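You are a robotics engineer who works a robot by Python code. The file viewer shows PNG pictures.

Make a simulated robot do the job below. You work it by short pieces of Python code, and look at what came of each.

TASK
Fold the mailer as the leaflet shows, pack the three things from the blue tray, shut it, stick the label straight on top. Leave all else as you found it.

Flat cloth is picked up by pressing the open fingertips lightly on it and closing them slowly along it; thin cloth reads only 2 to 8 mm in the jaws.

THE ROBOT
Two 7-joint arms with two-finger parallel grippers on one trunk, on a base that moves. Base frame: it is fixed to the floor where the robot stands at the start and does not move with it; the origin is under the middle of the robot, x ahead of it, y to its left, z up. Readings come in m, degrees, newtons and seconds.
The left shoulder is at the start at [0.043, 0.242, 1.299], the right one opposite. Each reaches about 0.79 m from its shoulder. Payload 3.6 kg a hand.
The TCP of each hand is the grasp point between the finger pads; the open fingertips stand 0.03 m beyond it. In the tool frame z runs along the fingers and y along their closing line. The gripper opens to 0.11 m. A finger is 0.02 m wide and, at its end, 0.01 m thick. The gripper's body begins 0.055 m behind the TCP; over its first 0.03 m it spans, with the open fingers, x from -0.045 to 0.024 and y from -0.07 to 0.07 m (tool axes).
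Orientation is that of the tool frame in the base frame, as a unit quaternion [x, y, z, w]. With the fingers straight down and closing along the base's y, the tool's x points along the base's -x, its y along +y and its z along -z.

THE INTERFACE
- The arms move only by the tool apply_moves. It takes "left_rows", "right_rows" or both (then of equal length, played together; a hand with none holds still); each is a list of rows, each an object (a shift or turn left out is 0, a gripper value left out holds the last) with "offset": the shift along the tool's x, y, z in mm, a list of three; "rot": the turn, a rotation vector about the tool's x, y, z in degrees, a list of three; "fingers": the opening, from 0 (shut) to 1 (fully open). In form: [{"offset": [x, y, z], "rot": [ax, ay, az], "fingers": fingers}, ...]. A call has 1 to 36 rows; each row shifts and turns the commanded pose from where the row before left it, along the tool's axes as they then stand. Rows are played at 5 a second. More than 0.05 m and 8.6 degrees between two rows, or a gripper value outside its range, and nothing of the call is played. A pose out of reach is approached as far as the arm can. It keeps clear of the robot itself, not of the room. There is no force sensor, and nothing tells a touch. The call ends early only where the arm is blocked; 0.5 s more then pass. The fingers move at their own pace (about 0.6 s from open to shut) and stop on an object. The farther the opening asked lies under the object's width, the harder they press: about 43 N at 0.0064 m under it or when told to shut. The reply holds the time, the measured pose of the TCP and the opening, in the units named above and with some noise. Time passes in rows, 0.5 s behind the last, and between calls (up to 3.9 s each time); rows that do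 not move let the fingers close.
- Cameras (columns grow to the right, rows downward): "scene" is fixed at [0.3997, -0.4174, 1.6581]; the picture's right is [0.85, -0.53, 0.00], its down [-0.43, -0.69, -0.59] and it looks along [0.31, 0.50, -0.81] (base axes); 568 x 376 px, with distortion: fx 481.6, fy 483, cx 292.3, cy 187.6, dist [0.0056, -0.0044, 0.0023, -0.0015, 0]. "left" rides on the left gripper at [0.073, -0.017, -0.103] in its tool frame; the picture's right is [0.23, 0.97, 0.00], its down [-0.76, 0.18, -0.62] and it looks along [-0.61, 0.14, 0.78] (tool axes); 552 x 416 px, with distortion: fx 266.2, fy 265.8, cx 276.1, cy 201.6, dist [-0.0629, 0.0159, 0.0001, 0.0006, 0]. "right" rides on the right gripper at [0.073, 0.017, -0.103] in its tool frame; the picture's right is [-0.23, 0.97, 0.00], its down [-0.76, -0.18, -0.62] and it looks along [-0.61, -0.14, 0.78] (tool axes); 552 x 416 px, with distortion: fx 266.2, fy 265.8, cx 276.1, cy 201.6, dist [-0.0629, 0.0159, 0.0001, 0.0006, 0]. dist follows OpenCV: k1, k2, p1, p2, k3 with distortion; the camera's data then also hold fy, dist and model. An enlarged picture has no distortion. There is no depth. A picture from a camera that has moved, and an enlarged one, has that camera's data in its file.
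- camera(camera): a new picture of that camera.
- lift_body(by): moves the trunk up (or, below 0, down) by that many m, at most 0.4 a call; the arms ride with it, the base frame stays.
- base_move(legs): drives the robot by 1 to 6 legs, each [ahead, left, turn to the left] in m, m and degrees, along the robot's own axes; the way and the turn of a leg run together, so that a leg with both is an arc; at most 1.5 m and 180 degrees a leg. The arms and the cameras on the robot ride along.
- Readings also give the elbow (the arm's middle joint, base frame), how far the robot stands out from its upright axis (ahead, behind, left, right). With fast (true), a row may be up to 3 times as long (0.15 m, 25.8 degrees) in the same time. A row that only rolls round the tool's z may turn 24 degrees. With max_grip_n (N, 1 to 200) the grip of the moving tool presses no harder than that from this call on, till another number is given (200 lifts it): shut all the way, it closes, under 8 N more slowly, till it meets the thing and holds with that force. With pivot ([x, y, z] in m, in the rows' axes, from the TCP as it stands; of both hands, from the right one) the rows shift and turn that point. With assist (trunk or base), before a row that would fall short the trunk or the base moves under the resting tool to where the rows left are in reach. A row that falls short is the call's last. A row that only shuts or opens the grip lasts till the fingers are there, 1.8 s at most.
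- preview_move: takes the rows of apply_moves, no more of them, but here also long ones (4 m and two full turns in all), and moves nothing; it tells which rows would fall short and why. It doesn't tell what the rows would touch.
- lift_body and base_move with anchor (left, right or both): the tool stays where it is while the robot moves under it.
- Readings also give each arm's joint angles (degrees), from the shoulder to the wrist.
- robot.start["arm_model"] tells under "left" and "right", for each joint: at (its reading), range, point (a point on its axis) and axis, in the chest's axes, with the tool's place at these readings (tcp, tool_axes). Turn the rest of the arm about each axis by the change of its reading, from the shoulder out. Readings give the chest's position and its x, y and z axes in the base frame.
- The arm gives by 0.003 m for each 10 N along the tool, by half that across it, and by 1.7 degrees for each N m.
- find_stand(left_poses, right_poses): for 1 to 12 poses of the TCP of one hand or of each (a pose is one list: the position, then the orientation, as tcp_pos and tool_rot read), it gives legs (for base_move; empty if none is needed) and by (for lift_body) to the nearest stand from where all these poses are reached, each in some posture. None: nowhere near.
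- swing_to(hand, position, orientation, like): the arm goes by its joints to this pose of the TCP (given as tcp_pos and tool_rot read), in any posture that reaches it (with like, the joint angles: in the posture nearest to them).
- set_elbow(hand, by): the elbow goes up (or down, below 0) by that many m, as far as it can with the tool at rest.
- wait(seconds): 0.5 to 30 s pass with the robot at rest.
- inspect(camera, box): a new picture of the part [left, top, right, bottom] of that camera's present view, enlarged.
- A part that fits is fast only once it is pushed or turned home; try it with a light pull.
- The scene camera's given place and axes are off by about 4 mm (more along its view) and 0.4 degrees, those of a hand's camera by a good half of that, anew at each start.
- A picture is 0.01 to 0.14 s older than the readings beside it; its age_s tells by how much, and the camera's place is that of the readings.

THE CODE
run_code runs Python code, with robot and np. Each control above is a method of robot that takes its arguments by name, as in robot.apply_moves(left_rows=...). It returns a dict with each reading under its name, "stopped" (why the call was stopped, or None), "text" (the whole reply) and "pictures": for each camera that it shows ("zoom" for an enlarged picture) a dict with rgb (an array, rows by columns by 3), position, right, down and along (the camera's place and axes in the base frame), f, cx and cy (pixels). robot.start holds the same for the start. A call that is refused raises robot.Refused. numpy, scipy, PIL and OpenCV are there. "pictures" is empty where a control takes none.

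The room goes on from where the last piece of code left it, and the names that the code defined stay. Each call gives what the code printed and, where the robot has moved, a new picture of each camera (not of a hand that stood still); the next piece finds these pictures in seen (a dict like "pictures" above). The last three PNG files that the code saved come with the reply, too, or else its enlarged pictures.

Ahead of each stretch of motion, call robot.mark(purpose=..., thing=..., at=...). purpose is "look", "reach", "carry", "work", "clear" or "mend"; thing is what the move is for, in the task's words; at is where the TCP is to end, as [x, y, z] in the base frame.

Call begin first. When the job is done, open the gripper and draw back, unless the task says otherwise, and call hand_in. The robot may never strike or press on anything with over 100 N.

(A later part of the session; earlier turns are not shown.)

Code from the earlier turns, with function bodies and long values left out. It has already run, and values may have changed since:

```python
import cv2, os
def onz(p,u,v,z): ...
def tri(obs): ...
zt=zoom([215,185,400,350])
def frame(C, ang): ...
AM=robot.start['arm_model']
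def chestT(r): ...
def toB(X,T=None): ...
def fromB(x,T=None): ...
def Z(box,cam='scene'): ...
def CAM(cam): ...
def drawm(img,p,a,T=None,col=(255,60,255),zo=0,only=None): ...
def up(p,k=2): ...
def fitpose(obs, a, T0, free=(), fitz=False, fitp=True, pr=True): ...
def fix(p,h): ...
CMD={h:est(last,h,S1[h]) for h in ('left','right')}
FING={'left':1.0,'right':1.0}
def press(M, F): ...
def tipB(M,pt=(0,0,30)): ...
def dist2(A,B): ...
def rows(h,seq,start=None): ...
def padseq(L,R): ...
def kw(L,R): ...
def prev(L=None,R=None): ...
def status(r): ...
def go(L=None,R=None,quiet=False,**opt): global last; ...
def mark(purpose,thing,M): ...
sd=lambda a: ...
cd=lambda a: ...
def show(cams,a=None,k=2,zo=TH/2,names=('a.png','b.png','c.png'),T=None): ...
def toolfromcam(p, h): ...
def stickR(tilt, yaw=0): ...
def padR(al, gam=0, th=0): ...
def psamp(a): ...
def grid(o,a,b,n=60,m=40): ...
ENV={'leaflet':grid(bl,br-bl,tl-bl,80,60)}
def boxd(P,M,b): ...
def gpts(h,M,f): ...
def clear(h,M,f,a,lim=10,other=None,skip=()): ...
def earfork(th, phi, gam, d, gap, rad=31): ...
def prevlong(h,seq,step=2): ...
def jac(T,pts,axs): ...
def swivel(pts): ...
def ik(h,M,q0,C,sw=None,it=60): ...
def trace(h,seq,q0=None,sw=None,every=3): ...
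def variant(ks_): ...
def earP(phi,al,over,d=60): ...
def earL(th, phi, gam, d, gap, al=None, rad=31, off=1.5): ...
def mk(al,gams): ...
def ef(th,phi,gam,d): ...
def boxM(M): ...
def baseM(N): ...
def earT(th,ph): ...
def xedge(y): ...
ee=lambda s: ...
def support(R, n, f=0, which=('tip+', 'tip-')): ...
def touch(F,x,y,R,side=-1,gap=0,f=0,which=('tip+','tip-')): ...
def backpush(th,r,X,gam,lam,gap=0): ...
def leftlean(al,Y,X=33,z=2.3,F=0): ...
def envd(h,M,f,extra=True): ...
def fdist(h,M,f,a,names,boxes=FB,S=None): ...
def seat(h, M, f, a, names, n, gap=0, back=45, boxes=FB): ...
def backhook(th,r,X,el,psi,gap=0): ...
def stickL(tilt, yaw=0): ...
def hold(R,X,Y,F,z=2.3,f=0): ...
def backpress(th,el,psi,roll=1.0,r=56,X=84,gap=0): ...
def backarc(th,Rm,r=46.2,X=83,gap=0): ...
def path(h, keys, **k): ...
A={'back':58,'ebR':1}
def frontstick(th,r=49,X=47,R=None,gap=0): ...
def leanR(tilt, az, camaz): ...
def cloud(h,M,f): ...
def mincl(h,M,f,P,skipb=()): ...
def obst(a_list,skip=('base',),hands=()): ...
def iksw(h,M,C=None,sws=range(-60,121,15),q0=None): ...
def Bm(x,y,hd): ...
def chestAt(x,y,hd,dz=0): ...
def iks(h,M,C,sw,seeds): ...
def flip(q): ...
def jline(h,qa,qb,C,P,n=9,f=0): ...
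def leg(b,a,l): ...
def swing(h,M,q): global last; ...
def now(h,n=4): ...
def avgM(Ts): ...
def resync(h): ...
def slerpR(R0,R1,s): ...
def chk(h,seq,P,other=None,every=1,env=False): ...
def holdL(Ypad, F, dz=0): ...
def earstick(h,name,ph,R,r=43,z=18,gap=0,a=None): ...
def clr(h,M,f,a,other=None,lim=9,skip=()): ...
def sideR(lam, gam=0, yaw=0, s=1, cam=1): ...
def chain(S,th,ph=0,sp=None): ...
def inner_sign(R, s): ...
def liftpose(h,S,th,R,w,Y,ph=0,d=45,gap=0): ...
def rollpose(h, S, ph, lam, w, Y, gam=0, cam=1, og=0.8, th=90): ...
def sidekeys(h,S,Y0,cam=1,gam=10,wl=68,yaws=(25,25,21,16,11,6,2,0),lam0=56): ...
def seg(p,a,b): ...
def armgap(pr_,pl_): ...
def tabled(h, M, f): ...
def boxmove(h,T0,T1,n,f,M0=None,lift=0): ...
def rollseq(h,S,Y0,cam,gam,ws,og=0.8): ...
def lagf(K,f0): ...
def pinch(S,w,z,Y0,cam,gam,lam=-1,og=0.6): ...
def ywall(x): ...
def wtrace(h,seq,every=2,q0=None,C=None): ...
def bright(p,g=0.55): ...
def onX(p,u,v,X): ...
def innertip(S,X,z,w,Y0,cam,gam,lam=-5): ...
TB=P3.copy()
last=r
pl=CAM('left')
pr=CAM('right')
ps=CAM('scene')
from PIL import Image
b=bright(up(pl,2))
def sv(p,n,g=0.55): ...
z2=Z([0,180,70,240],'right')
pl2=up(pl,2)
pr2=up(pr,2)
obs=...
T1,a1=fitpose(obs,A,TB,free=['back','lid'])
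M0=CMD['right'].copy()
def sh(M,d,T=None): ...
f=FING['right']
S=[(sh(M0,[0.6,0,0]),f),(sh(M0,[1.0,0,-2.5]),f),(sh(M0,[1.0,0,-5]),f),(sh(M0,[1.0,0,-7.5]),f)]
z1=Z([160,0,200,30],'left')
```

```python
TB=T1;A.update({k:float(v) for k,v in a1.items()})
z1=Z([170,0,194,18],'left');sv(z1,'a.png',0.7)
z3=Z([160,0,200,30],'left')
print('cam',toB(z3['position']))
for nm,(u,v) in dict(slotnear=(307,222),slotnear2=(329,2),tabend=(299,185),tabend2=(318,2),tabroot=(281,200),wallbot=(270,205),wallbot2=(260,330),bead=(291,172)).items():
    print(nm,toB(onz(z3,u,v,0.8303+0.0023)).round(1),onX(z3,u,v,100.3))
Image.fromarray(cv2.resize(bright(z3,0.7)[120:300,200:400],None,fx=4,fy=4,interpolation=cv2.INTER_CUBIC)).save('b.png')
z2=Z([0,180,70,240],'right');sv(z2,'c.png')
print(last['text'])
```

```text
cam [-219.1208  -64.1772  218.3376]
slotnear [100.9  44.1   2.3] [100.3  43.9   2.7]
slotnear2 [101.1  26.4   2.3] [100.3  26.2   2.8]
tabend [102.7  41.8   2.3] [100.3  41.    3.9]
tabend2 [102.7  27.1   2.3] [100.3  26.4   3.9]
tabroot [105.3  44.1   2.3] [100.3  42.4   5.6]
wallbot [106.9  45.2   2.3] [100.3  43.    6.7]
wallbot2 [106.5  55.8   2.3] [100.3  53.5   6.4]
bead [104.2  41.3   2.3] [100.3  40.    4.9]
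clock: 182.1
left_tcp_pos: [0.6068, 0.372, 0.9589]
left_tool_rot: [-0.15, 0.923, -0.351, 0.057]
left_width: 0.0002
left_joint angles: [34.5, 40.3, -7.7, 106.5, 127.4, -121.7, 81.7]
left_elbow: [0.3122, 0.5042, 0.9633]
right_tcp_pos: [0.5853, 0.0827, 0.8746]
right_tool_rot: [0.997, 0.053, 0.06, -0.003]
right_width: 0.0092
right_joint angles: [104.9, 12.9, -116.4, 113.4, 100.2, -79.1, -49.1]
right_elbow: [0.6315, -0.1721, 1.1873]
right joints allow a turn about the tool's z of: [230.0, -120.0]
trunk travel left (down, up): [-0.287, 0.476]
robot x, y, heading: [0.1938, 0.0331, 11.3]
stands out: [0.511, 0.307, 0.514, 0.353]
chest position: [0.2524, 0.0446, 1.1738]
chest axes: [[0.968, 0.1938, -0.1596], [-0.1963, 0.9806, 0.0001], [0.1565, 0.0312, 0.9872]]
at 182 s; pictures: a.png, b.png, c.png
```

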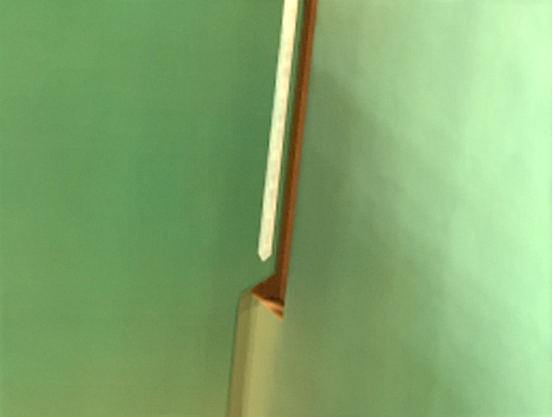

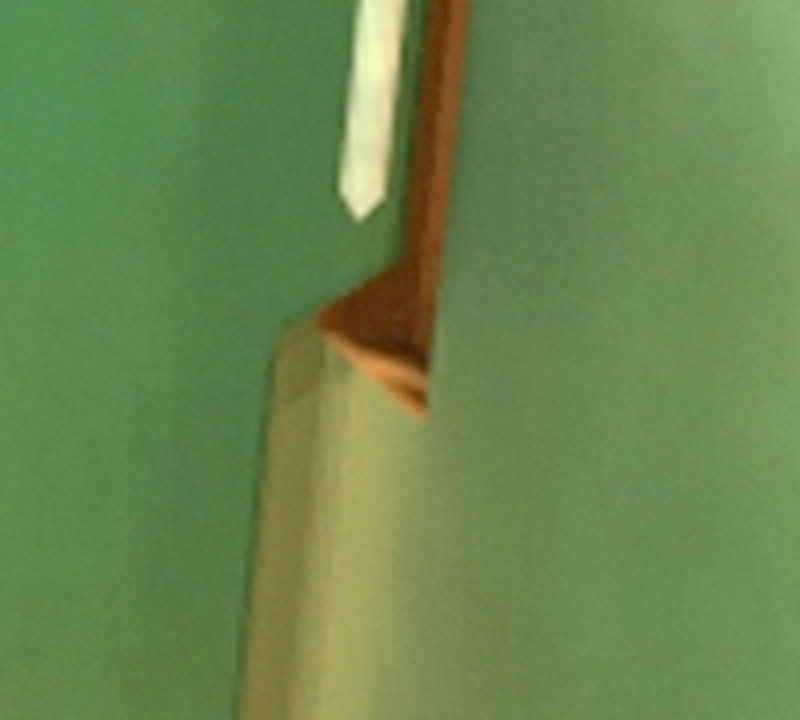

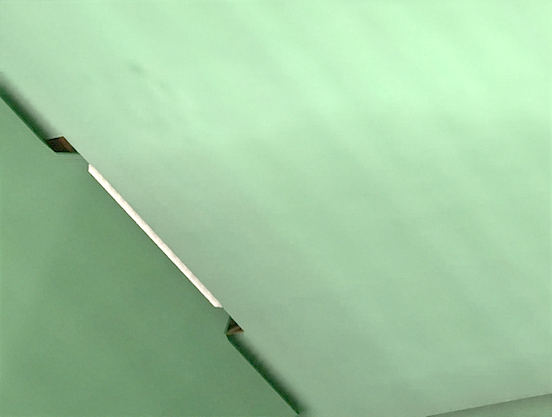

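```python
M0=CMD['right'].copy()
S=[(sh(M0,[0.5,0,-2]),f),(sh(M0,[0.5,0,-4]),f)]
mark('work','mailer: right tabs into their slots',S[-1][0])
go(R=S)
z1=Z([160,0,200,30],'left');sv(z1,'a.png',0.7)
```

```text
left tip [-160.2   19.9  107.1] aim [-159.9   20.7  107.2] drot [0. 0. 0.] w 0.0002 elbow [0.3147, 0.5067, 0.9679] q [34.6, 40.3, -7.7, 106.5, 127.4, -121.7, 81.7]
right tip [105.8 -36.1  11.3] aim [105.9 -36.    6.5] drot [ 0.   0.2 -0.2] w 0.0092 elbow [0.6302, -0.1719, 1.1857] q [104.4, 13.0, -116.6, 113.2, 99.6, -78.9, -49.1]
t 182.7 stopped None chest [0.2518, 0.0437, 1.174] out [0.51, 0.307, 0.514, 0.353]
at 183 s; pictures: scene, right, a.png
```

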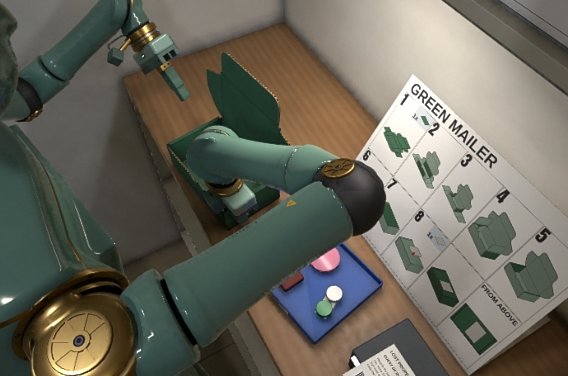

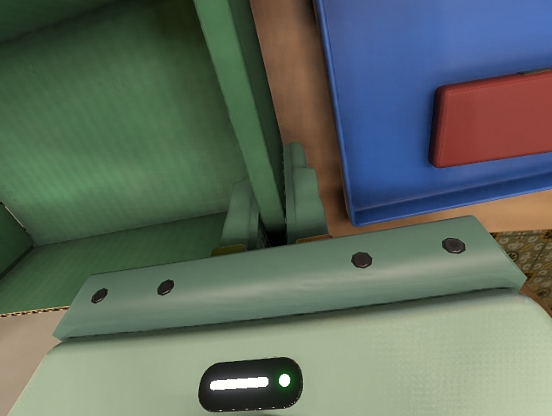

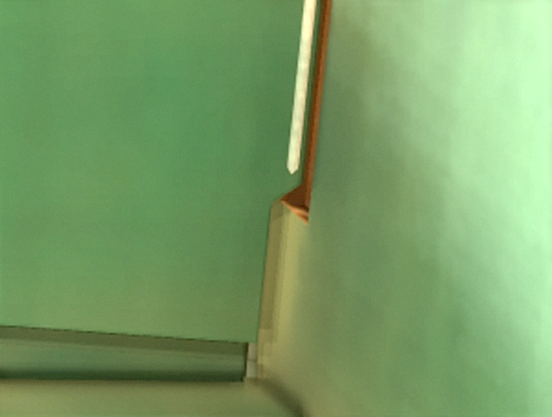

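```python
za=Z([180,0,300,90],'right');sv(za,'a.png',0.7)
zb=Z([215,150,335,250],'right');sv(zb,'b.png',0.6)
zc=Z([110,0,200,45],'left');sv(zc,'c.png',0.7)
print(toB(za['position']),za['rgb'].shape,zb['rgb'].shape,zc['rgb'].shape)
```

```text
[121.6837  20.3067 152.8796] (417, 552, 3) (417, 552, 3) (417, 552, 3)
at 183 s; pictures: a.png, b.png, c.png
```

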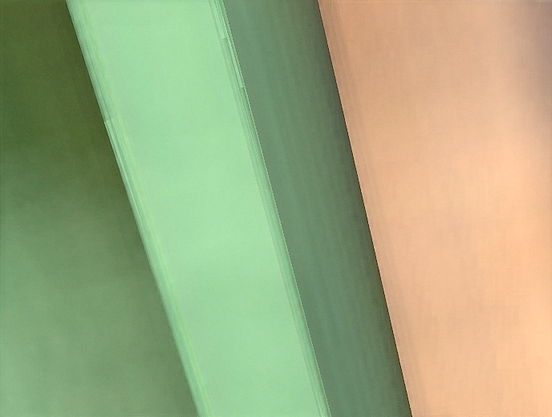

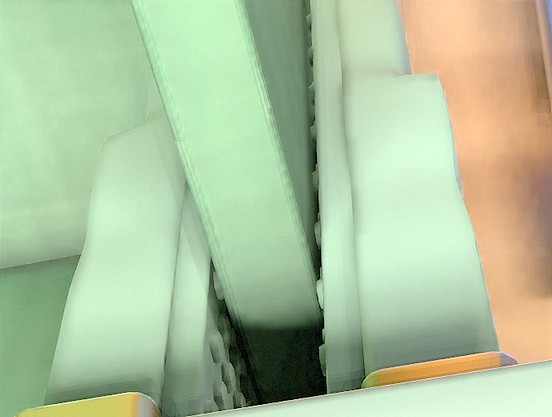

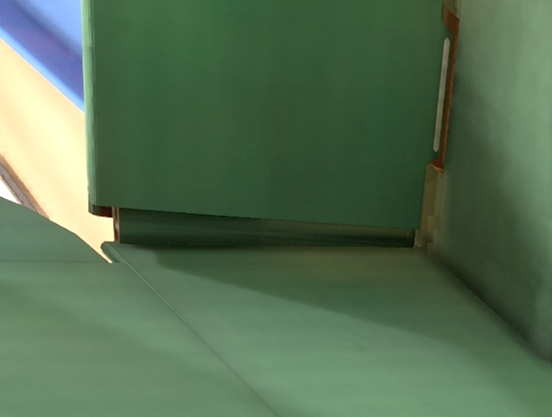

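```python
z0=TB[2,3]
for nm,pts,z in (('spineL',[(66,0),(199,416)],69),('spineR',[(223,0),(330,416)],68.5),('foot',[(319,0),(412,416)],1.0)):
    print(nm,[toB(onz(za,u,v,z0+z/1000)).round(1) for u,v in pts])
for nm,pts,z in (('spineL',[(131,0),(228,310)],69),('spineR',[(245,0),(320,300)],68.5)):
    print(nm,[toB(onz(zb,u,v,z0+z/1000)).round(1) for u,v in pts])
print('left cam:')
for nm,(u,v) in dict(top_back=(92,205),top_front=(86,2),spine_outer_back=(90,213),wallbot_back=(421,228),tabend_b=(441,158),tabend_f=(452,40),near_b=(444,172),near_f=(459,22),root_f=(441,18)).items():
    print(nm,toB(onz(zc,u,v,z0+0.0023)).round(1),onX(zc,u,v,101.1))
M=now('right');print(toB(M[:3,3]+M[:3,2]*0.03),TB[:3,:3].T@M[:3,:3])
```

```text
spineL [array([100.7,  35.5,  69. ]), array([100.4,  12.3,  69. ])]
spineR [array([109.6,  33.3,  68.5]), array([109.1,  10.1,  68.5])]
foot [array([109.8,  41.2,   1. ]), array([109. ,  -0.5,   1. ])]
spineL [array([100.2,  -7.2,  69. ]), array([ 99.6, -38.7,  69. ])]
spineR [array([109. ,  -9.5,  68.5]), array([108.2, -39.8,  68.5])]
left cam:
top_back [251.4 115.2   2.3] [101.1  57.8  71.4]
top_front [251.   70.4   2.3] [101.1  27.4  71.3]
spine_outer_back [252.7 117.7   2.3] [101.1  59.2  71.8]
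wallbot_back [106.9  56.7   2.3] [101.1  54.5   6.1]
tabend_b [102.5  41.8   2.3] [101.1  41.3   3.2]
tabend_f [102.9  21.6   2.3] [101.1  21.1   3.5]
near_b [101.   43.7   2.3] [101.1  43.7   2.2]
near_f [101.3  18.    2.3] [101.1  18.    2.4]
root_f [107.1  19.6   2.3] [101.1  18.    6.3]
[104.2997 -37.1252  11.314 ] [[ 0.0146  0.9999  0.0008]
 [ 0.9924 -0.0146  0.1218]
 [ 0.1218 -0.001  -0.9926]]
at 183 s; pictures: none, as the robot has not moved
```

```python
M0=CMD['right'].copy()
S=[(sh(M0,[-1.3,0,0]),f),(sh(M0,[-2.5,0,-0.7]),f),(sh(M0,[-2.5,0,-2]),f)]
mark('work','mailer: right tabs into their slots',S[-1][0])
go(R=S)
z1=Z([160,0,200,30],'left');sv(z1,'a.png',0.7)
M=now('right');print(toB(M[:3,3]+M[:3,2]*0.03))
```

```text
left tip [-160.    19.9  107.3] aim [-159.9   20.7  107.2] drot [ 0.1  0.  -0. ] w 0.0002 elbow [0.3147, 0.5067, 0.9679] q [34.6, 40.3, -7.7, 106.6, 127.4, -121.7, 81.7]
right tip [103.5 -35.9   8.5] aim [103.4 -36.    4.5] drot [-0.1  0.1 -0.1] w 0.0092 elbow [0.6327, -0.1706, 1.1842] q [104.0, 12.5, -116.7, 112.6, 99.5, -78.8, -49.3]
t 183.6 stopped None chest [0.2519, 0.0436, 1.174] out [0.51, 0.307, 0.514, 0.351]
[102.4801 -36.786    8.4814]
at 184 s; pictures: scene, a.png
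```

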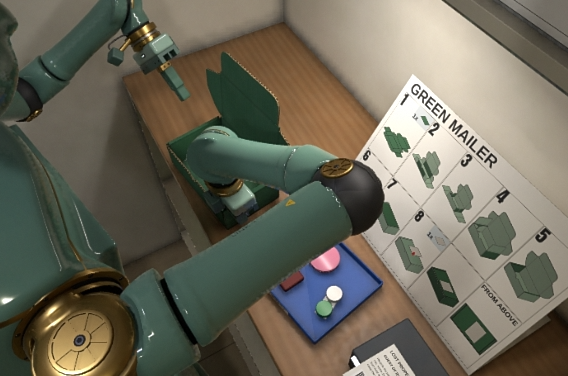

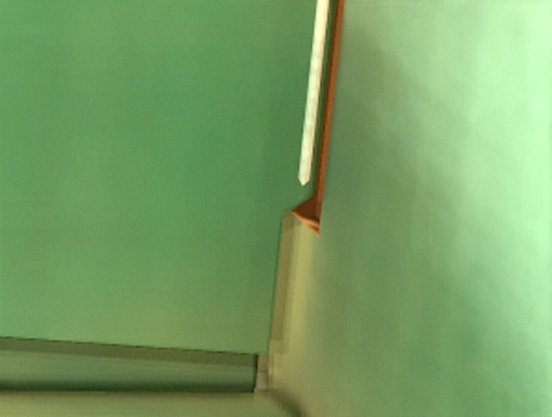

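```python
M0=CMD['right'].copy()
S=[(sh(M0,[0,0,-2]),f),(sh(M0,[0,0,-5]),f),(sh(M0,[0,0,-8]),f),(sh(M0,[0,0,-10.5]),f)]
mark('work','mailer: right tabs into their slots',S[-1][0])
go(R=S,max_grip_n=18)
z1=Z([160,0,200,30],'left');sv(z1,'a.png',0.7)
M=now('right');print(toB(M[:3,3]+M[:3,2]*0.03))
```

```text
left tip [-158.9   19.1  106.7] aim [-159.9   20.7  107.2] drot [-0.  0.  0.] w 0.0002 elbow [0.3137, 0.5047, 0.9663] q [34.5, 40.3, -7.7, 106.5, 127.4, -121.7, 81.7]
right tip [103.3 -35.8   4. ] aim [103.4 -36.   -6. ] drot [ 0.1  0.3 -0.3] w 0.0092 elbow [0.6308, -0.1674, 1.1777] q [103.3, 12.5, -116.9, 112.3, 98.4, -78.5, -49.1]
t 184.7 stopped None chest [0.2517, 0.0432, 1.1732] out [0.51, 0.307, 0.514, 0.351]
[102.3154 -36.0499   3.3453]
at 185 s; pictures: scene, right, a.png
```

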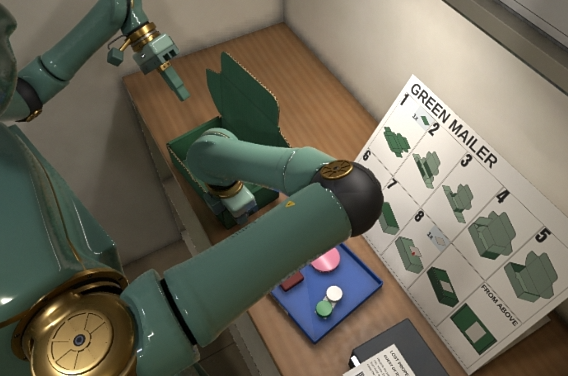

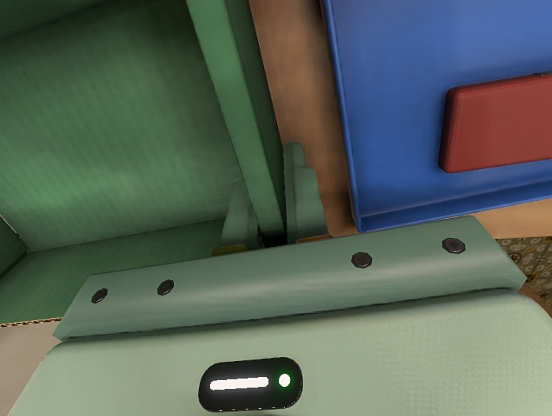

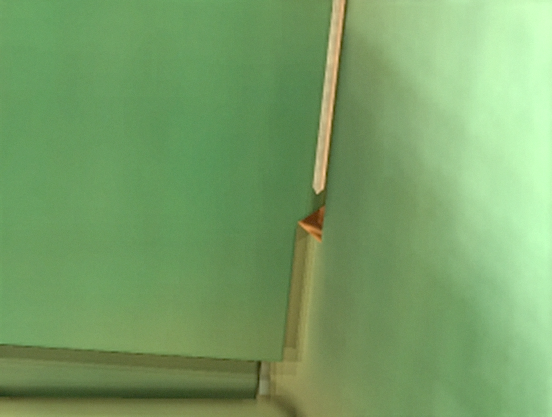

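```python
z1=Z([172,0,196,18],'left');sv(z1,'a.png',0.7)
z2=Z([0,200,48,250],'right');sv(z2,'b.png',0.7)
zc=Z([110,0,200,45],'left');sv(zc,'c.png',0.7)
```

```text
at 185 s; pictures: a.png, b.png, c.png
```

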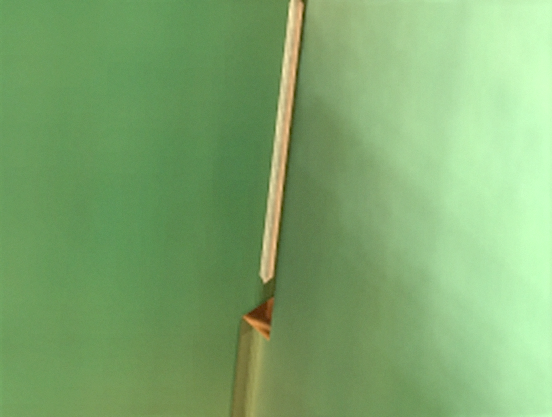

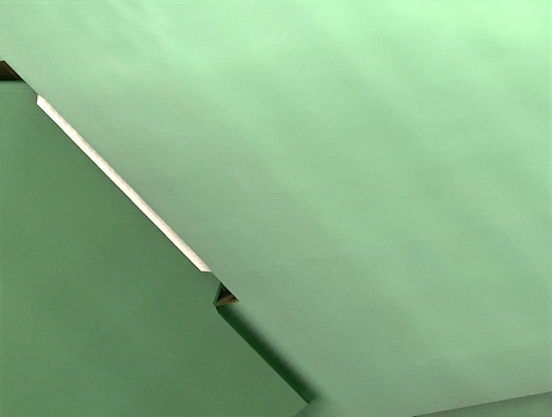

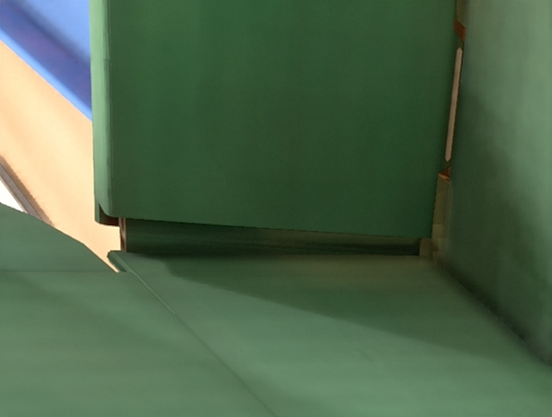

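```python
zs=Z([265,235,390,350]);sv(zs,'a.png',0.8)
zr=Z([400,30,552,200],'right');sv(zr,'b.png',0.8)
zl=Z([350,60,568,376]);sv(zl,'c.png',0.9)
print(zs['rgb'].shape,zr['rgb'].shape,zl['rgb'].shape)
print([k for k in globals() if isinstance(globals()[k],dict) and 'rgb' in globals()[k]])
print(robot.start['pictures'].keys())
```

```text
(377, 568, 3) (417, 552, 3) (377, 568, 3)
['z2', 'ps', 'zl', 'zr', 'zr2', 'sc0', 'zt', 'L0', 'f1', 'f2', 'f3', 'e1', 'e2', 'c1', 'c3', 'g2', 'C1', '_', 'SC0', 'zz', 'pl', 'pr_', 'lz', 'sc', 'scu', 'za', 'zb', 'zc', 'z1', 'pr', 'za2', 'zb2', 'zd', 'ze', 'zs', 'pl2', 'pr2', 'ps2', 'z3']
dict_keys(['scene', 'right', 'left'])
at 185 s; pictures: a.png, b.png, c.png
```

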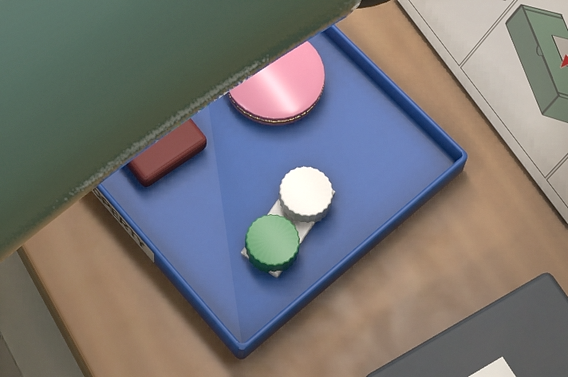

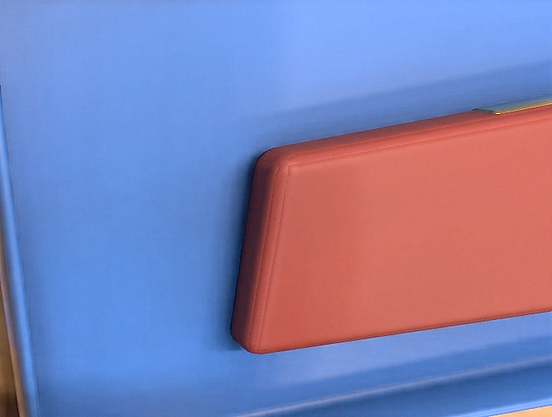

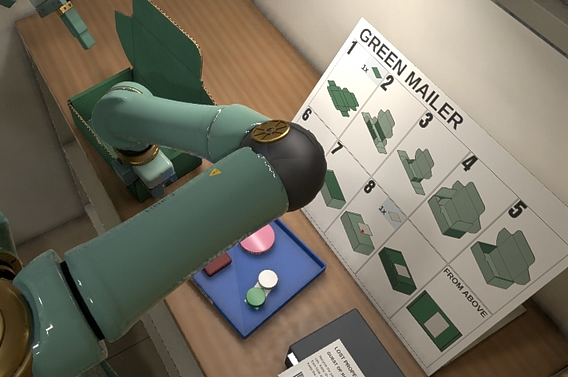

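```python
for k in ['zt','L0','f1','f2','f3','e1','e2','c1','c3','g2','C1','SC0','sc0','zz','lz','zr2']:
    p=globals()[k];print(k,p['rgb'].shape,np.round(p['position'],2),np.round(p['along'],2),round(p['f']))
def tile(names,cols=4,w=380,h=270):
    rows=(len(names)+cols-1)//cols;im=np.zeros((rows*h,cols*w,3),np.uint8)
    for i,k in enumerate(names):
        t=cv2.resize(globals()[k]['rgb'],(w,h),interpolation=cv2.INTER_AREA);cv2.putText(t,k,(5,20),0,0.7,(255,255,0),2)
        im[i//cols*h:(i//cols+1)*h,i%cols*w:(i%cols+1)*w]=t
    return im
Image.fromarray(tile(['zt','L0','f1','f2','f3','e1','e2','c1','c3','g2','C1','SC0','sc0','zz','lz','zr2'])).save('a.png')
```

```text
zt (377, 568, 3) [ 0.4  -0.42  1.66] [ 0.31  0.5  -0.81] 1105
L0 (416, 552, 3) [0.27 0.3  1.14] [ 0.61  0.14 -0.78] 266
f1 (417, 552, 3) [0.27 0.3  1.14] [ 0.61  0.14 -0.78] 984
f2 (417, 552, 3) [0.27 0.3  1.14] [ 0.61  0.14 -0.78] 975
f3 (377, 568, 3) [ 0.4  -0.42  1.66] [ 0.31  0.5  -0.81] 1515
e1 (417, 552, 3) [0.49 0.31 1.01] [ 0.61  0.14 -0.78] 1439
e2 (417, 552, 3) [0.49 0.31 1.01] [ 0.61  0.14 -0.78] 688
c1 (417, 552, 3) [0.49 0.31 1.01] [ 0.61  0.14 -0.78] 1767
c3 (417, 552, 3) [0.45 0.04 1.02] [ 0.53 -0.14 -0.83] 1759
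g2 (377, 568, 3) [ 0.4  -0.42  1.66] [ 0.31  0.5  -0.81] 1300
C1 (417, 552, 3) [0.49 0.3  1.01] [ 0.61  0.14 -0.78] 1767
SC0 (376, 568, 3) [ 0.4  -0.41  1.66] [ 0.31  0.5  -0.81] 482
sc0 (376, 568, 3) [ 0.4  -0.42  1.66] [ 0.31  0.5  -0.81] 482
zz (834, 1104, 3) [0.75 0.09 0.96] [-0.41  0.61 -0.68] 1081
lz (416, 552, 3) [0.57 0.38 0.92] [ 0.84 -0.4  -0.37] 266
zr2 (417, 552, 3) [0.21 0.04 1.16] [ 0.61 -0.14 -0.78] 855
at 185 s; pictures: a.png
```

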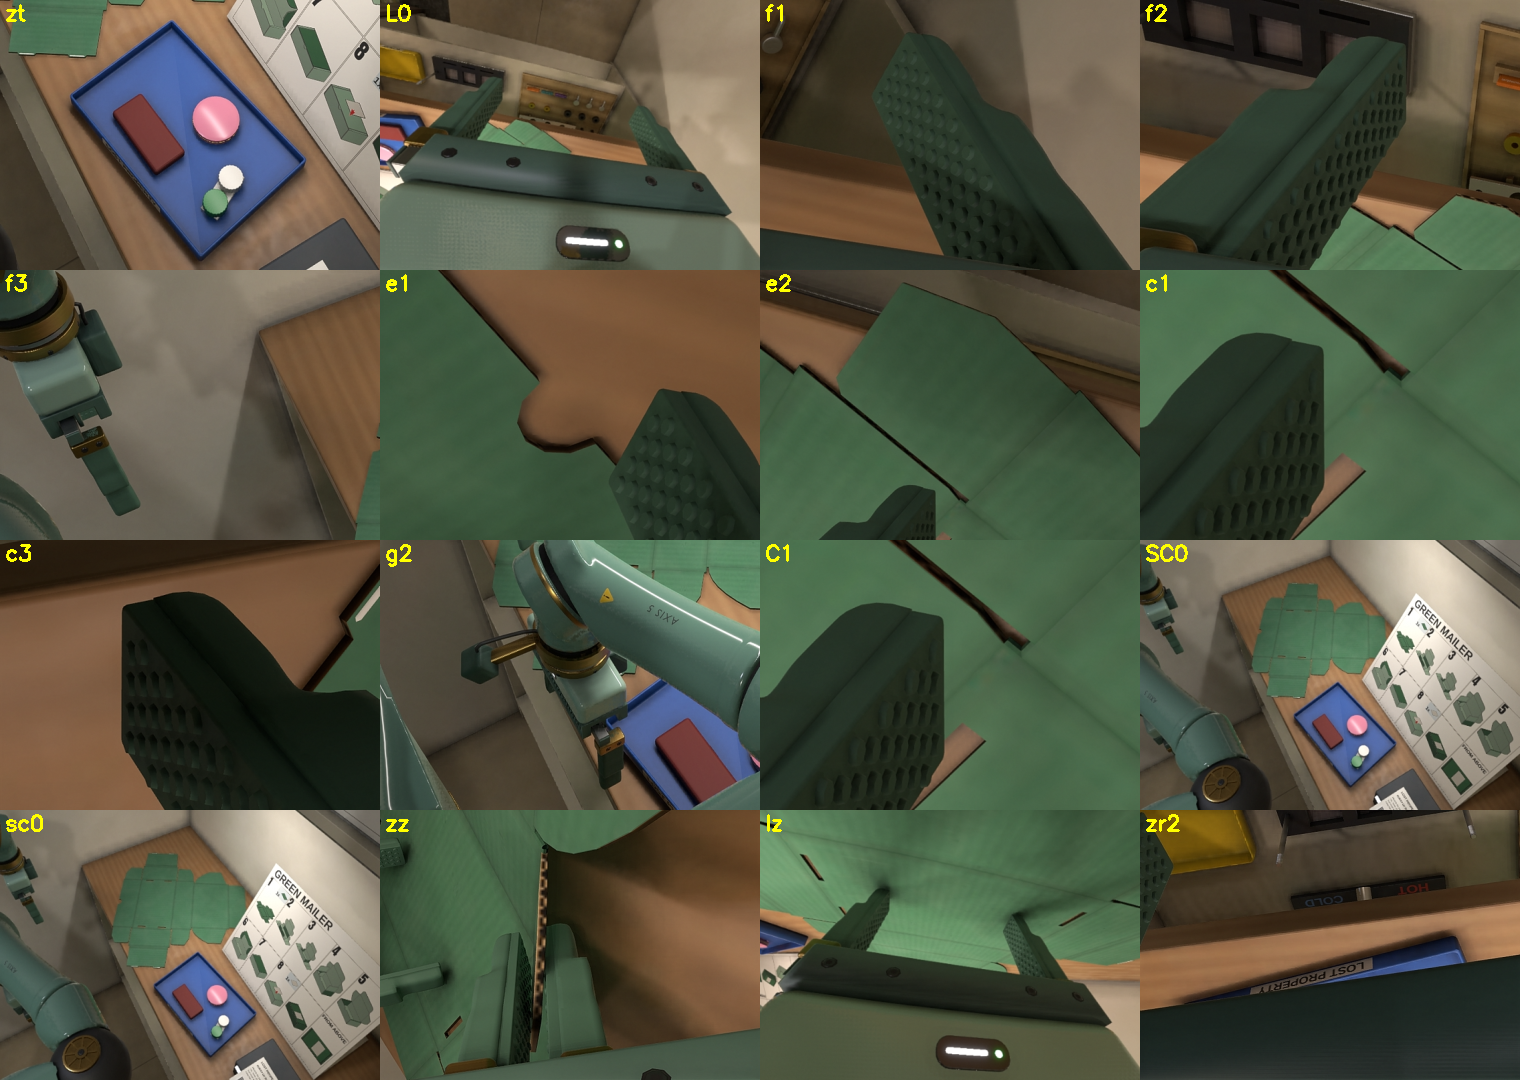

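```python
ztf=up(fix(dict(zt),'scene'),2);print(ztf['position'],zs['position'])
sv(ztf,'a.png',0.8)
```

```text
[ 0.4042 -0.4134  1.6591] [ 0.4042 -0.4134  1.6591]
at 185 s; pictures: a.png
```

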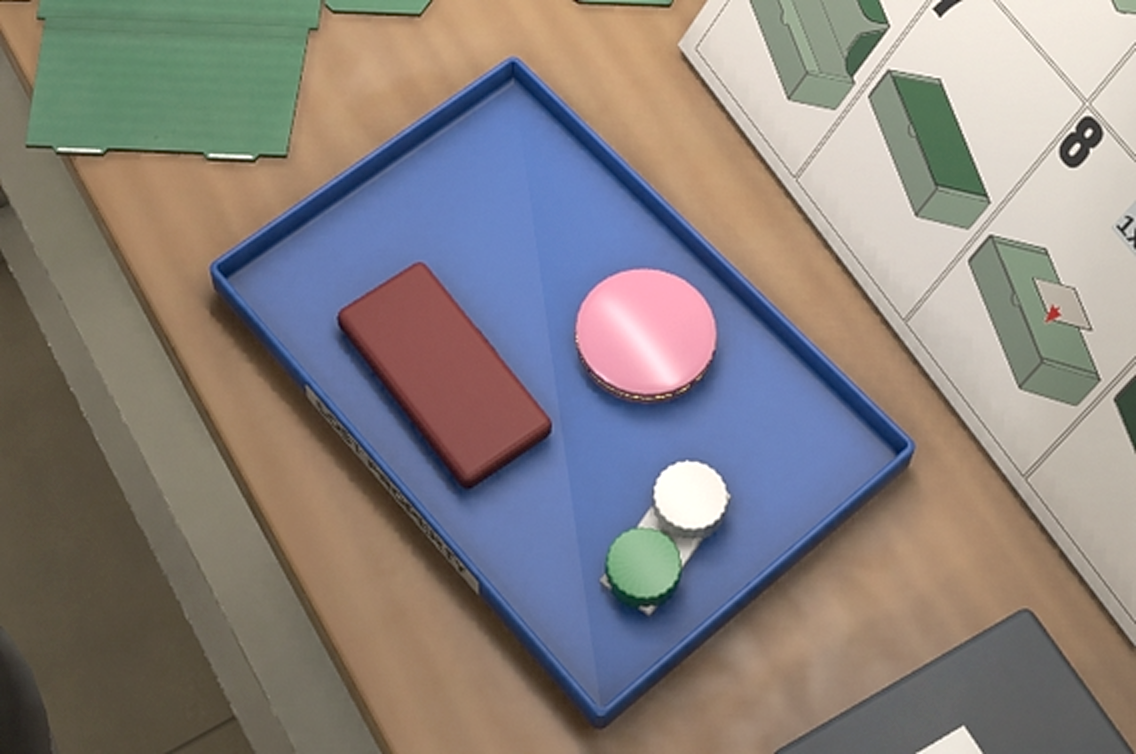

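```python
# red case: top corners
print('tri back-left',tri([(ztf,420,263),(zr,277,152)]))
print('tri front-left',tri([(ztf,341,315),(zr,252,352)]))
for h in (12,16,20):
    z=0.8303+h/1000
    c=np.array([onz(ztf,u,v,z) for u,v in [(421,261),(337,316),(466,481),(552,424)]])
    print(h,c[:,:2].round(4).tolist(),'centre',c.mean(0).round(4),'w',np.linalg.norm(c[0]-c[1]).round(4),'l',np.linalg.norm(c[1]-c[2]).round(4),'ang',np.degrees(np.arctan2(*(c[0]-c[3]+c[1]-c[2])[[1,0]])).round(1))
    c=np.array([onz(zr,u,v,z) for u,v in [(272,148),(248,353),(551,311),(551,108)]]);print('   right cam',c[:,:2].round(4).tolist())
for h in (14,18,22):
    z=0.8303+h/1000
    c=np.array([onz(ztf,u,v,z) for u,v in [(576,332),(717,332),(646,268),(646,394)]]);print('tin',h,c.mean(0).round(4),np.linalg.norm(c[0]-c[1]).round(4))
    c=np.array([onz(ztf,u,v,z) for u,v in [(690,494),(643,562),(654,494),(727,494)]]);print('lens',h,c[0].round(4),c[1].round(4),np.linalg.norm(c[0]-c[1]).round(4),np.linalg.norm(c[2]-c[3]).round(4))
print('tray rim',[onz(ztf,u,v,0.8303+0.02).round(4) for u,v in [(513,58),(211,268),(599,718),(914,445)]])
print('tray corner tri',tri([(ztf,212,269),(up(CAM('right'),2),710,461)]))
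sv(up(CAM('right'),2),'a.png',0.8)
```

```text
tri back-left (array([ 0.6205, -0.0021,  0.8441]), [0.0002374784664851007, 0.00023747846648521486])
tri front-left (array([ 0.5788, -0.0061,  0.8457]), [0.001349885880640042, 0.0013498858806400167])
12 [[0.622, -0.0007], [0.579, -0.0047], [0.5863, -0.0958], [0.6285, -0.0931]] centre [ 0.604  -0.0486  0.8423] w 0.0432 l 0.0914 ang 94.3
   right cam [[0.6207, -0.0019], [0.5756, -0.0067], [0.579, -0.0701], [0.6218, -0.0516]]
16 [[0.621, -0.0027], [0.5782, -0.0067], [0.5854, -0.0974], [0.6275, -0.0947]] centre [ 0.603  -0.0504  0.8463] w 0.043 l 0.0909 ang 94.3
   right cam [[0.6216, 0.0004], [0.5778, -0.0042], [0.5811, -0.0657], [0.6226, -0.0478]]
20 [[0.6199, -0.0047], [0.5773, -0.0087], [0.5845, -0.0989], [0.6264, -0.0962]] centre [ 0.602  -0.0522  0.8503] w 0.0428 l 0.0905 ang 94.3
   right cam [[0.6224, 0.0027], [0.58, -0.0018], [0.5831, -0.0614], [0.6234, -0.044]]
tin 14 [ 0.6837 -0.0791  0.8443] 0.0582
lens 14 [ 0.6579 -0.1478  0.8443] [ 0.6265 -0.1613  0.8443] 0.0342 0.0287
tin 18 [ 0.6823 -0.0808  0.8483] 0.0579
lens 18 [ 0.6567 -0.1491  0.8483] [ 0.6254 -0.1626  0.8483] 0.034 0.0286
tin 22 [ 0.6809 -0.0824  0.8523] 0.0576
lens 22 [ 0.6555 -0.1504  0.8523] [ 0.6243 -0.1638  0.8523] 0.0339 0.0285
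tray rim [array([0.7076, 0.0628, 0.8503]), array([0.5437, 0.0387, 0.8503]), array([ 0.5775, -0.2044,  0.8503]), array([ 0.7433, -0.1796,  0.8503])]
tray corner tri (array([0.5441, 0.042 , 0.8451]), [0.0011588891971218175, 0.0011588891971218507])
at 185 s; pictures: a.png
```

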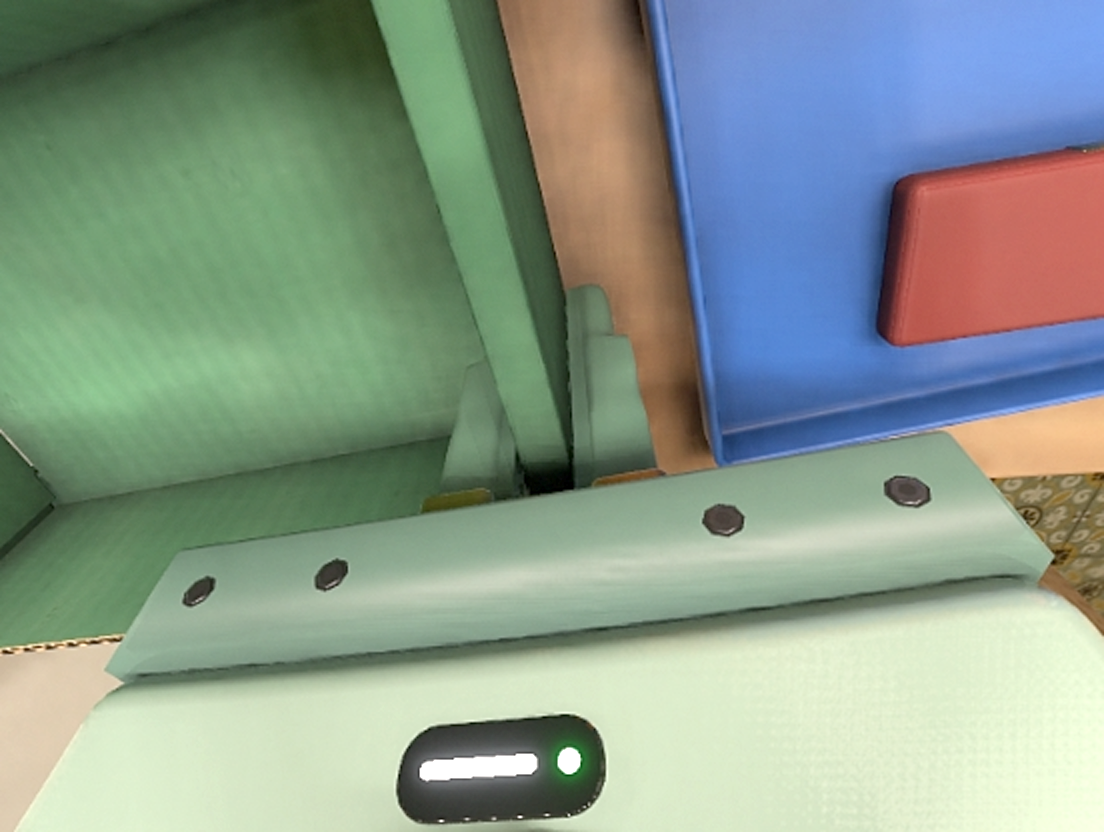

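```python
print(AM['right']['range']); print(ENV.keys())
TB=frame([0.6125,0.1925,0.8303],6.0)
def WR(az,g=0):
    # camera toward world azimuth az, tool leaning away from the camera side by g
    x=np.array([cd(az),sd(az),0]);z=np.array([0,0,-1.]);z,x=z*cd(g)+x*sd(g),x*cd(g)-z*sd(g)
    return np.array([x,np.cross(z,x),z]).T
def WP(c,az,g,low,fwd=0):
    # c: world xy of the thing's centre; low: height (mm over the table) of the lowest tip corner
    R=WR(az,g);M=np.eye(4);M[:3,:3]=R
    tip=np.array([c[0]+fwd/1000*cd(az),c[1]+fwd/1000*sd(az),0.8303+(low+10*sd(g))/1000]);M[:3,3]=tip-R[:,2]*0.03;return M
def upz(M,d): M=M.copy();M[2,3]+=d/1000;return M
W=lambda w:w/110
G1=WP((0.6035,-0.0495),4.5,27,4.5,4);P1=WP(fromB([-27,31,0]),6,27,4.5,4)
G2=WP((0.6835,-0.079),6,10,4.5,1);P2=WP(fromB([43,-18,0]),6,10,4.5,1)
G3=WP((0.6413,-0.1555),23,0,5);P3_=WP(fromB([-38,-22,0]),6+65,0,5)
M0=CMD['right'].copy()
K=[(sh(M0,[0,0,2]),W(16),1),(sh(M0,[0,0,9]),W(24),1),(sh(M0,[0,0,14]),W(24),1),(sh(M0,[0,0,95]),W(24)),(upz(G1,60),1),(G1,1),(upz(G1,95),W(91)),(upz(P1,95),W(91)),(P1,W(91)),(upz(P1,90),W(97)),(upz(G2,70),W(75)),(G2,W(75)),(upz(G2,95),W(58)),(upz(P2,95),W(58)),(P2,W(58)),(upz(P2,90),W(64)),(upz(G3,70),W(45)),(G3,W(45)),(upz(G3,95),W(25)),(upz(P3_,95),W(25)),(P3_,W(25)),(upz(P3_,90),W(33))]
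S=path('right',K);print(len(S))
wtrace('right',S,every=4)
P=obst([A],hands=[('left',CMD['left'],0)])
for M,f_,n in ((P1,W(97),'red'),(P2,W(64),'tin'),(P3_,W(33),'lens')):
    print(n,clr('right',M,f_,A,lim=15),envd('right',M,f_))
for M,f_,n in ((G1,1,'red'),(G2,W(75),'tin'),(G3,W(45),'lens')):
    print(n,envd('right',M,f_))
```

```text
[[-66.0, 170.0], [-23.0, 147.0], [-147.0, 147.0], [2.0, 144.0], [-164.0, 164.0], [-164.0, 164.0], [-172.0, 172.0]]
dict_keys(['leaflet', 'tray', 'lwall', 'items'])
88
0 [ 102.   12. -117.  111.   98.  -78.  -49.] wall w/e/g [477. 212. 471.] elb [ 0.63 -0.17  1.17]  
4 [ 112.   14. -113.  116.  110.  -82.  -50.] wall w/e/g [477. 202. 471.] elb [ 0.63 -0.18  1.23]  
8 [ 118.   31. -123.  140.   87.  -86.  -35.] wall w/e/g [360. 104. 346.] elb [ 0.61 -0.28  1.25]  
12 [ 111.   32. -130.  141.   71.  -91.  -27.] wall w/e/g [338.  98. 335.] elb [ 0.62 -0.28  1.21]  LIM
16 [ 122.   26. -121.  139.   89.  -89.  -30.] wall w/e/g [380. 130. 377.] elb [ 0.61 -0.25  1.27]  
20 [ 116.   -3. -112.  102.  101.  -88.  -40.] wall w/e/g [566. 294. 563.] elb [ 0.6  -0.09  1.25]  
24 [ 105.  -12. -116.   87.   94.  -84.  -43.] wall w/e/g [608. 337. 606.] elb [ 0.59 -0.04  1.19]  
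28 [ 113.  -10. -111.   90.  103.  -88.  -44.] wall w/e/g [608. 327. 603.] elb [ 0.59 -0.05  1.23]  
32 [ 114.   14. -112.  111.  102.  -85.  -51.] wall w/e/g [484. 202. 482.] elb [ 0.62 -0.18  1.24]  
36 [ 114.   45. -116.  122.  102.  -82.  -73.] wall w/e/g [322.  37. 317.] elb [ 0.59 -0.34  1.22]  
40 [ 107.   46. -118.  119.   95.  -78.  -76.] wall w/e/g [312.  36. 307.] elb [ 0.59 -0.34  1.19]  
44 [ 117.   39. -115.  121.  109.  -84.  -69.] wall w/e/g [357.  68. 352.] elb [ 0.6  -0.31  1.24]  
48 [ 116.    6. -110.  106.  115.  -83.  -52.] wall w/e/g [526. 245. 521.] elb [ 0.62 -0.14  1.25]  
52 [ 104.    1. -117.  100.  102.  -78.  -50.] wall w/e/g [539. 272. 534.] elb [ 0.62 -0.11  1.18]  
56 [ 115.    6. -110.  106.  115.  -83.  -54.] wall w/e/g [528. 246. 523.] elb [ 0.62 -0.13  1.24]  
60 [ 115.   38. -114.  125.  112.  -85.  -74.] wall w/e/g [363.  72. 355.] elb [ 0.6  -0.31  1.23]  
64 [ 114.   62. -116.  125.  114.  -89. -103.] wall w/e/g [239. -34. 230.] elb [ 0.54 -0.41  1.2 ]  
68 [ 114.   62. -116.  125.  114.  -89. -103.] wall w/e/g [239. -34. 230.] elb [ 0.54 -0.41  1.2 ]  
72 [ 115.   51. -113.  125.  119.  -90. -105.] wall w/e/g [299.  10. 292.] elb [ 0.57 -0.37  1.22]  
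76 [ 111.   17. -107.  108.  123.  -88. -105.] wall w/e/g [479. 185. 477.] elb [ 0.63 -0.2   1.22]  
80 [ 106.   -7. -102.   82.  127.  -94. -120.] wall w/e/g [615. 316. 616.] elb [ 0.6  -0.06  1.2 ]  
84 [  94.  -10. -106.   76.  115.  -88. -127.] wall w/e/g [623. 330. 625.] elb [ 0.6  -0.05  1.14]  
87 [ 105.   -9. -101.   80.  126.  -95. -124.] wall w/e/g [623. 323. 625.] elb [ 0.6  -0.06  1.19]  
red {'tip+|table': 4.5, 'tip+|base': 2.2, 'tip-|table': 4.5, 'tip-|base': 2.2, 'tip-|iL': 14.8, 'fin-|efL': 15.0, 'fin-|ebL': 13.3, 'fin-|sL': 9.8, 'fin-|iL': 9.8, 'car-|oL': 13.9, 'car-|sL': 7.9, 'car-|iL': 7.9, 'rail|sL': 14.5, 'rail|iL': 14.5, 'cam|lid': 5.8} {'leaflet': 177, 'tray': 109, 'lwall': 344, 'items': 148}
tin {'tip+|table': 4.5, 'tip+|base': 2.6, 'fin+|efR': 13.8, 'fin+|sR': 10.4, 'fin+|iR': 10.4, 'car+|sR': 10.6, 'car+|iR': 10.6, 'tip-|table': 4.5, 'tip-|base': 2.6, 'cam|lid': 13.0} {'leaflet': 177, 'tray': 58, 'lwall': 420, 'items': 90}
lens {'tip+|table': 5.0, 'tip+|base': 2.7, 'tip-|table': 5.0, 'tip-|base': 2.7, 'tip-|front': 12.6, 'fin-|front': 8.6, 'car-|front': 11.4, 'cam|dL': 14.3} {'leaflet': 227, 'tray': 150, 'lwall': 307, 'items': 179}
red {'leaflet': 158, 'tray': 23, 'lwall': 611, 'items': -5}
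tin {'leaflet': 80, 'tray': 33, 'lwall': 644, 'items': -4}
lens {'leaflet': 87, 'tray': 5, 'lwall': 705, 'items': -5}
at 185 s; pictures: none, as the robot has not moved
```

```python
C=chestT(last);q0=np.array(last['right_joint angles'])
q,e,pts=ik('right',CMD['right'],q0,C);print(np.round(pts,3))
```

```text
[[ 0.305 -0.123  1.17 ]
 [ 0.318 -0.19   1.17 ]
 [ 0.412 -0.191  1.175]
 [ 0.631 -0.167  1.172]
 [ 0.628 -0.081  1.129]
 [ 0.563  0.082  1.043]
 [ 0.569  0.083  0.988]]
at 185 s; pictures: none, as the robot has not moved
```

```python
print('sw now',swivel(pts))
G3b=WP((0.6413,-0.1555),-67,18,4.5,3);P3b=WP(fromB([-38,-22,0]),6,12,4.5,2)
rg=np.array(AM['right']['range'])
for nm,M in (('G1',G1),('P1',P1),('G2',G2),('P2',P2),('G3',G3),('P3',P3_),('G3b',G3b)):
    for sw in (75,90,105,120,135):
        s=np.sign(swivel(pts))*sw
        qq=q0.copy()
        for u in np.linspace(0,1,6)[1:]:
            Mi=np.eye(4);Mi[:3,3]=CMD['right'][:3,3]*(1-u)+M[:3,3]*u;Mi[:3,:3]=slerpR(CMD['right'][:3,:3],M[:3,:3],u)
            qq,e,pp=ik('right',Mi,qq,C,sw=swivel(pts)*(1-u)+s*u)
        mg=np.minimum(qq-rg[:,0],rg[:,1]-qq)
        print(nm,s,qq.round(),'mg',mg.min().round(),mg.argmin(),'elb',pp[3].round(2),'wall',round((pp[3][1]+0.38)*1000),'BAD' if e>2e-3 else '')
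```

```text
sw now -109.36791091957153
G1 -75.0 [  63.   44.  -87.  139.   72. -121.  -42.] mg 5.0 3 elb [ 0.55 -0.34  1.03] wall 37 
G1 -90.0 [  82.   43. -106.  139.   71. -110.  -36.] mg 5.0 3 elb [ 0.59 -0.33  1.09] wall 50 
G1 -105.0 [  98.   37. -123.  139.   68.  -98.  -30.] mg 5.0 3 elb [ 0.61 -0.3   1.15] wall 77 
G1 -120.0 [ 110.   28. -136.  139.   65.  -86.  -23.] mg 5.0 3 elb [ 0.62 -0.26  1.21] wall 118 
G1 -135.0 [ 120.   18. -146.  139.   60.  -75.  -16.] mg 1.0 2 elb [ 0.62 -0.21  1.25] wall 169 
P1 -75.0 [  77.   -6.  -92.   85.   78. -112.  -46.] mg 17.0 1 elb [ 0.58 -0.07  1.05] wall 306 
P1 -90.0 [  87.   -7. -102.   85.   83. -102.  -44.] mg 16.0 1 elb [ 0.6  -0.07  1.1 ] wall 315 
P1 -105.0 [  96.  -10. -112.   85.   88.  -90.  -43.] mg 13.0 1 elb [ 0.6  -0.05  1.14] wall 329 
P1 -120.0 [ 105.  -15. -122.   85.   93.  -78.  -43.] mg 8.0 1 elb [ 0.59 -0.03  1.19] wall 349 
P1 -135.0 [ 113.  -20. -131.   85.   98.  -65.  -44.] mg 3.0 1 elb [ 0.57 -0.01  1.22] wall 372 
G2 -75.0 [  65.   47.  -71.  117.   92. -110.  -74.] mg 27.0 3 elb [ 0.55 -0.36  1.05] wall 23 
G2 -90.0 [ 83.  49. -93. 117.  92. -94. -75.] mg 27.0 3 elb [ 0.57 -0.36  1.11] wall 22 
G2 -105.0 [ 101.   46. -115.  117.   91.  -79.  -75.] mg 27.0 3 elb [ 0.59 -0.34  1.16] wall 35 
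G2 -120.0 [ 114.   39. -133.  117.   91.  -63.  -76.] mg 14.0 2 elb [ 0.6  -0.32  1.22] wall 64 
G2 -135.0 [ 124.   29. -147.  117.   91.  -48.  -76.] mg 0.0 2 elb [ 0.6  -0.27  1.27] wall 105 
P2 -75.0 [  77.    7.  -89.  100.   96. -114.  -45.] mg 30.0 1 elb [ 0.61 -0.14  1.05] wall 238 
P2 -90.0 [  88.    6. -101.  100.   98.  -99.  -47.] mg 29.0 1 elb [ 0.62 -0.13  1.11] wall 245 
P2 -105.0 [  99.    3. -112.  100.  100.  -85.  -49.] mg 26.0 1 elb [ 0.62 -0.12  1.16] wall 262 
P2 -120.0 [ 109.   -2. -122.  100.  103.  -70.  -52.] mg 21.0 1 elb [ 0.61 -0.09  1.21] wall 285 
P2 -135.0 [ 118.   -9. -131.  100.  108.  -56.  -56.] mg 14.0 1 elb [ 0.59 -0.07  1.25] wall 315 
G3 -75.0 [  52.   58.  -57.  122.  104. -116.  -98.] mg 22.0 3 elb [ 0.5  -0.41  1.05] wall -30 
G3 -90.0 [  76.   62.  -86.  122.  102.  -98. -101.] mg 22.0 3 elb [ 0.53 -0.42  1.11] wall -36 
G3 -105.0 [ 102.   60. -117.  122.  101.  -81. -105.] mg 22.0 3 elb [ 0.55 -0.41  1.17] wall -25 
G3 -120.0 [ 120.   52. -140.  122.  101.  -65. -108.] mg 7.0 2 elb [ 0.56 -0.38  1.22] wall 1 
G3 -135.0 [ 129.   41. -155.  122.  102.  -49. -111.] mg -8.0 2 elb [ 0.58 -0.34  1.27] wall 42 
P3 -75.0 [  80.   -8.  -89.   76.  105. -108. -121.] mg 15.0 1 elb [ 0.59 -0.06  1.07] wall 319 
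P3 -90.0 [  88.   -9.  -99.   76.  111.  -96. -124.] mg 14.0 1 elb [ 0.6  -0.06  1.11] wall 324 
P3 -105.0 [  97.  -11. -110.   76.  117.  -84. -129.] mg 12.0 1 elb [ 0.6  -0.05  1.15] wall 335 
P3 -120.0 [ 105.  -15. -120.   76.  125.  -72. -135.] mg 8.0 1 elb [ 0.59 -0.03  1.19] wall 351 
P3 -135.0 [ 113.  -20. -130.   76.  136.  -61. -143.] mg 3.0 1 elb [ 0.57 -0.01  1.22] wall 371 
G3b -75.0 [  60.   50.  -70.  124.  107. -139.   18.] mg 20.0 3 elb [ 0.54 -0.37  1.04] wall 6 
G3b -90.0 [  81.   52.  -94.  124.  103. -120.   13.] mg 20.0 3 elb [ 0.56 -0.37  1.1 ] wall 5 
G3b -105.0 [ 100.   49. -117.  124.  100. -102.    9.] mg 20.0 3 elb [ 0.58 -0.36  1.16] wall 20 
G3b -120.0 [ 115.   41. -135.  124.   98.  -85.    7.] mg 12.0 2 elb [ 0.6  -0.33  1.22] wall 51 
G3b -135.0 [ 124.   31. -149.  124.   97.  -69.    5.] mg -2.0 2 elb [ 0.6  -0.29  1.27] wall 94
at 185 s; pictures: none, as the robot has not moved
```

```python
G1=WP((0.6035,-0.0495),4.5,10,4.5,1)
M0=CMD['right'].copy()
Ma=sh(M0,[0,0,62]);Mb=sh(M0,[4,0,90]);Mc=sh(M0,[30,0,100])
Md=upz(G1,62)
K=[(sh(M0,[0,0,1]),W(15),1),(sh(M0,[0,0,5]),W(15),1),(sh(M0,[0,0,11]),W(24),1),(sh(M0,[0,0,28]),W(24),1),(Ma,W(24),1),(Mb,W(24),1),(Mc,W(40),1),(Md,1,4)]
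S=path('right',K);print(len(S),[tipB(M).round().tolist() for M,_ in S])
chk('right',S[3:],obst([A]),env=True)
wtrace('right',S,every=4)
```

```text
11 [[105.0, -34.0, -5.0], [105.0, -34.0, -1.0], [105.0, -34.0, 5.0], [105.0, -34.0, 22.0], [105.0, -34.0, 56.0], [109.0, -34.0, 84.0], [135.0, -34.0, 94.0], [161.0, -34.0, 94.0], [187.0, -34.0, 91.0], [214.0, -34.0, 83.0], [240.0, -33.0, 68.0]]
right 0:8.1tip-/z21/e20 1:8.1tip-/z55/e39 2:15.2tip-/z83/e63 3:24.5tip-/z93/e69 4:23.9tip-/z92/e67 5:25.7tip-/z89/e64 6:43.0tip-/z81/e56 7:66.8fin-/z66/e41
0 [ 102.   12. -117.  111.   98.  -78.  -49.] wall w/e/g [477. 212. 471.] elb [ 0.63 -0.17  1.17]  
4 [ 110.   14. -114.  115.  107.  -81.  -50.] wall w/e/g [477. 204. 471.] elb [ 0.63 -0.18  1.22]  
8 [ 117.   30. -115.  129.  108.  -83.  -52.] wall w/e/g [395. 115. 379.] elb [ 0.61 -0.27  1.24]  
10 [ 114.   40. -119.  134.   99.  -83.  -54.] wall w/e/g [343.  61. 327.] elb [ 0.6  -0.32  1.22]
at 185 s; pictures: none, as the robot has not moved
```

```python
mark('clear','mailer',Mb);go(R=S[:6],max_grip_n=200,quiet=True) if False else None
mark('reach','red case',G1)
go(R=S,max_grip_n=200)
resync('right')
z1=Z([160,0,205,34],'left');sv(z1,'a.png',0.7)
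pr2=up(CAM('right'),2);sv(pr2,'b.png',0.8)
ps2=up(CAM('scene'),2);Image.fromarray(drawm(ps2['rgb'].copy(),ps2,A,zo=1.15)).save('c.png')
```

```text
left tip [-159.3   17.2  106.1] aim [-158.9   17.7  107.2] drot [ 0. -0.  0.] w 0.0002 elbow [0.3119, 0.5074, 0.9663] q [34.6, 40.3, -7.7, 106.6, 127.4, -121.6, 81.7]
right tip [238.5 -35.3  67.8] aim [239.8 -33.2  68.2] drot [-0.   0.2 -0.2] w 0.1097 elbow [0.6029, -0.3195, 1.2215] q [114.2, 40.5, -118.7, 134.6, 98.5, -83.4, -53.1]
t 187.3 stopped None chest [0.2521, 0.0449, 1.1723] out [0.511, 0.307, 0.514, 0.498]
at 187 s; pictures: scene, right, a.png, b.png, c.png
```

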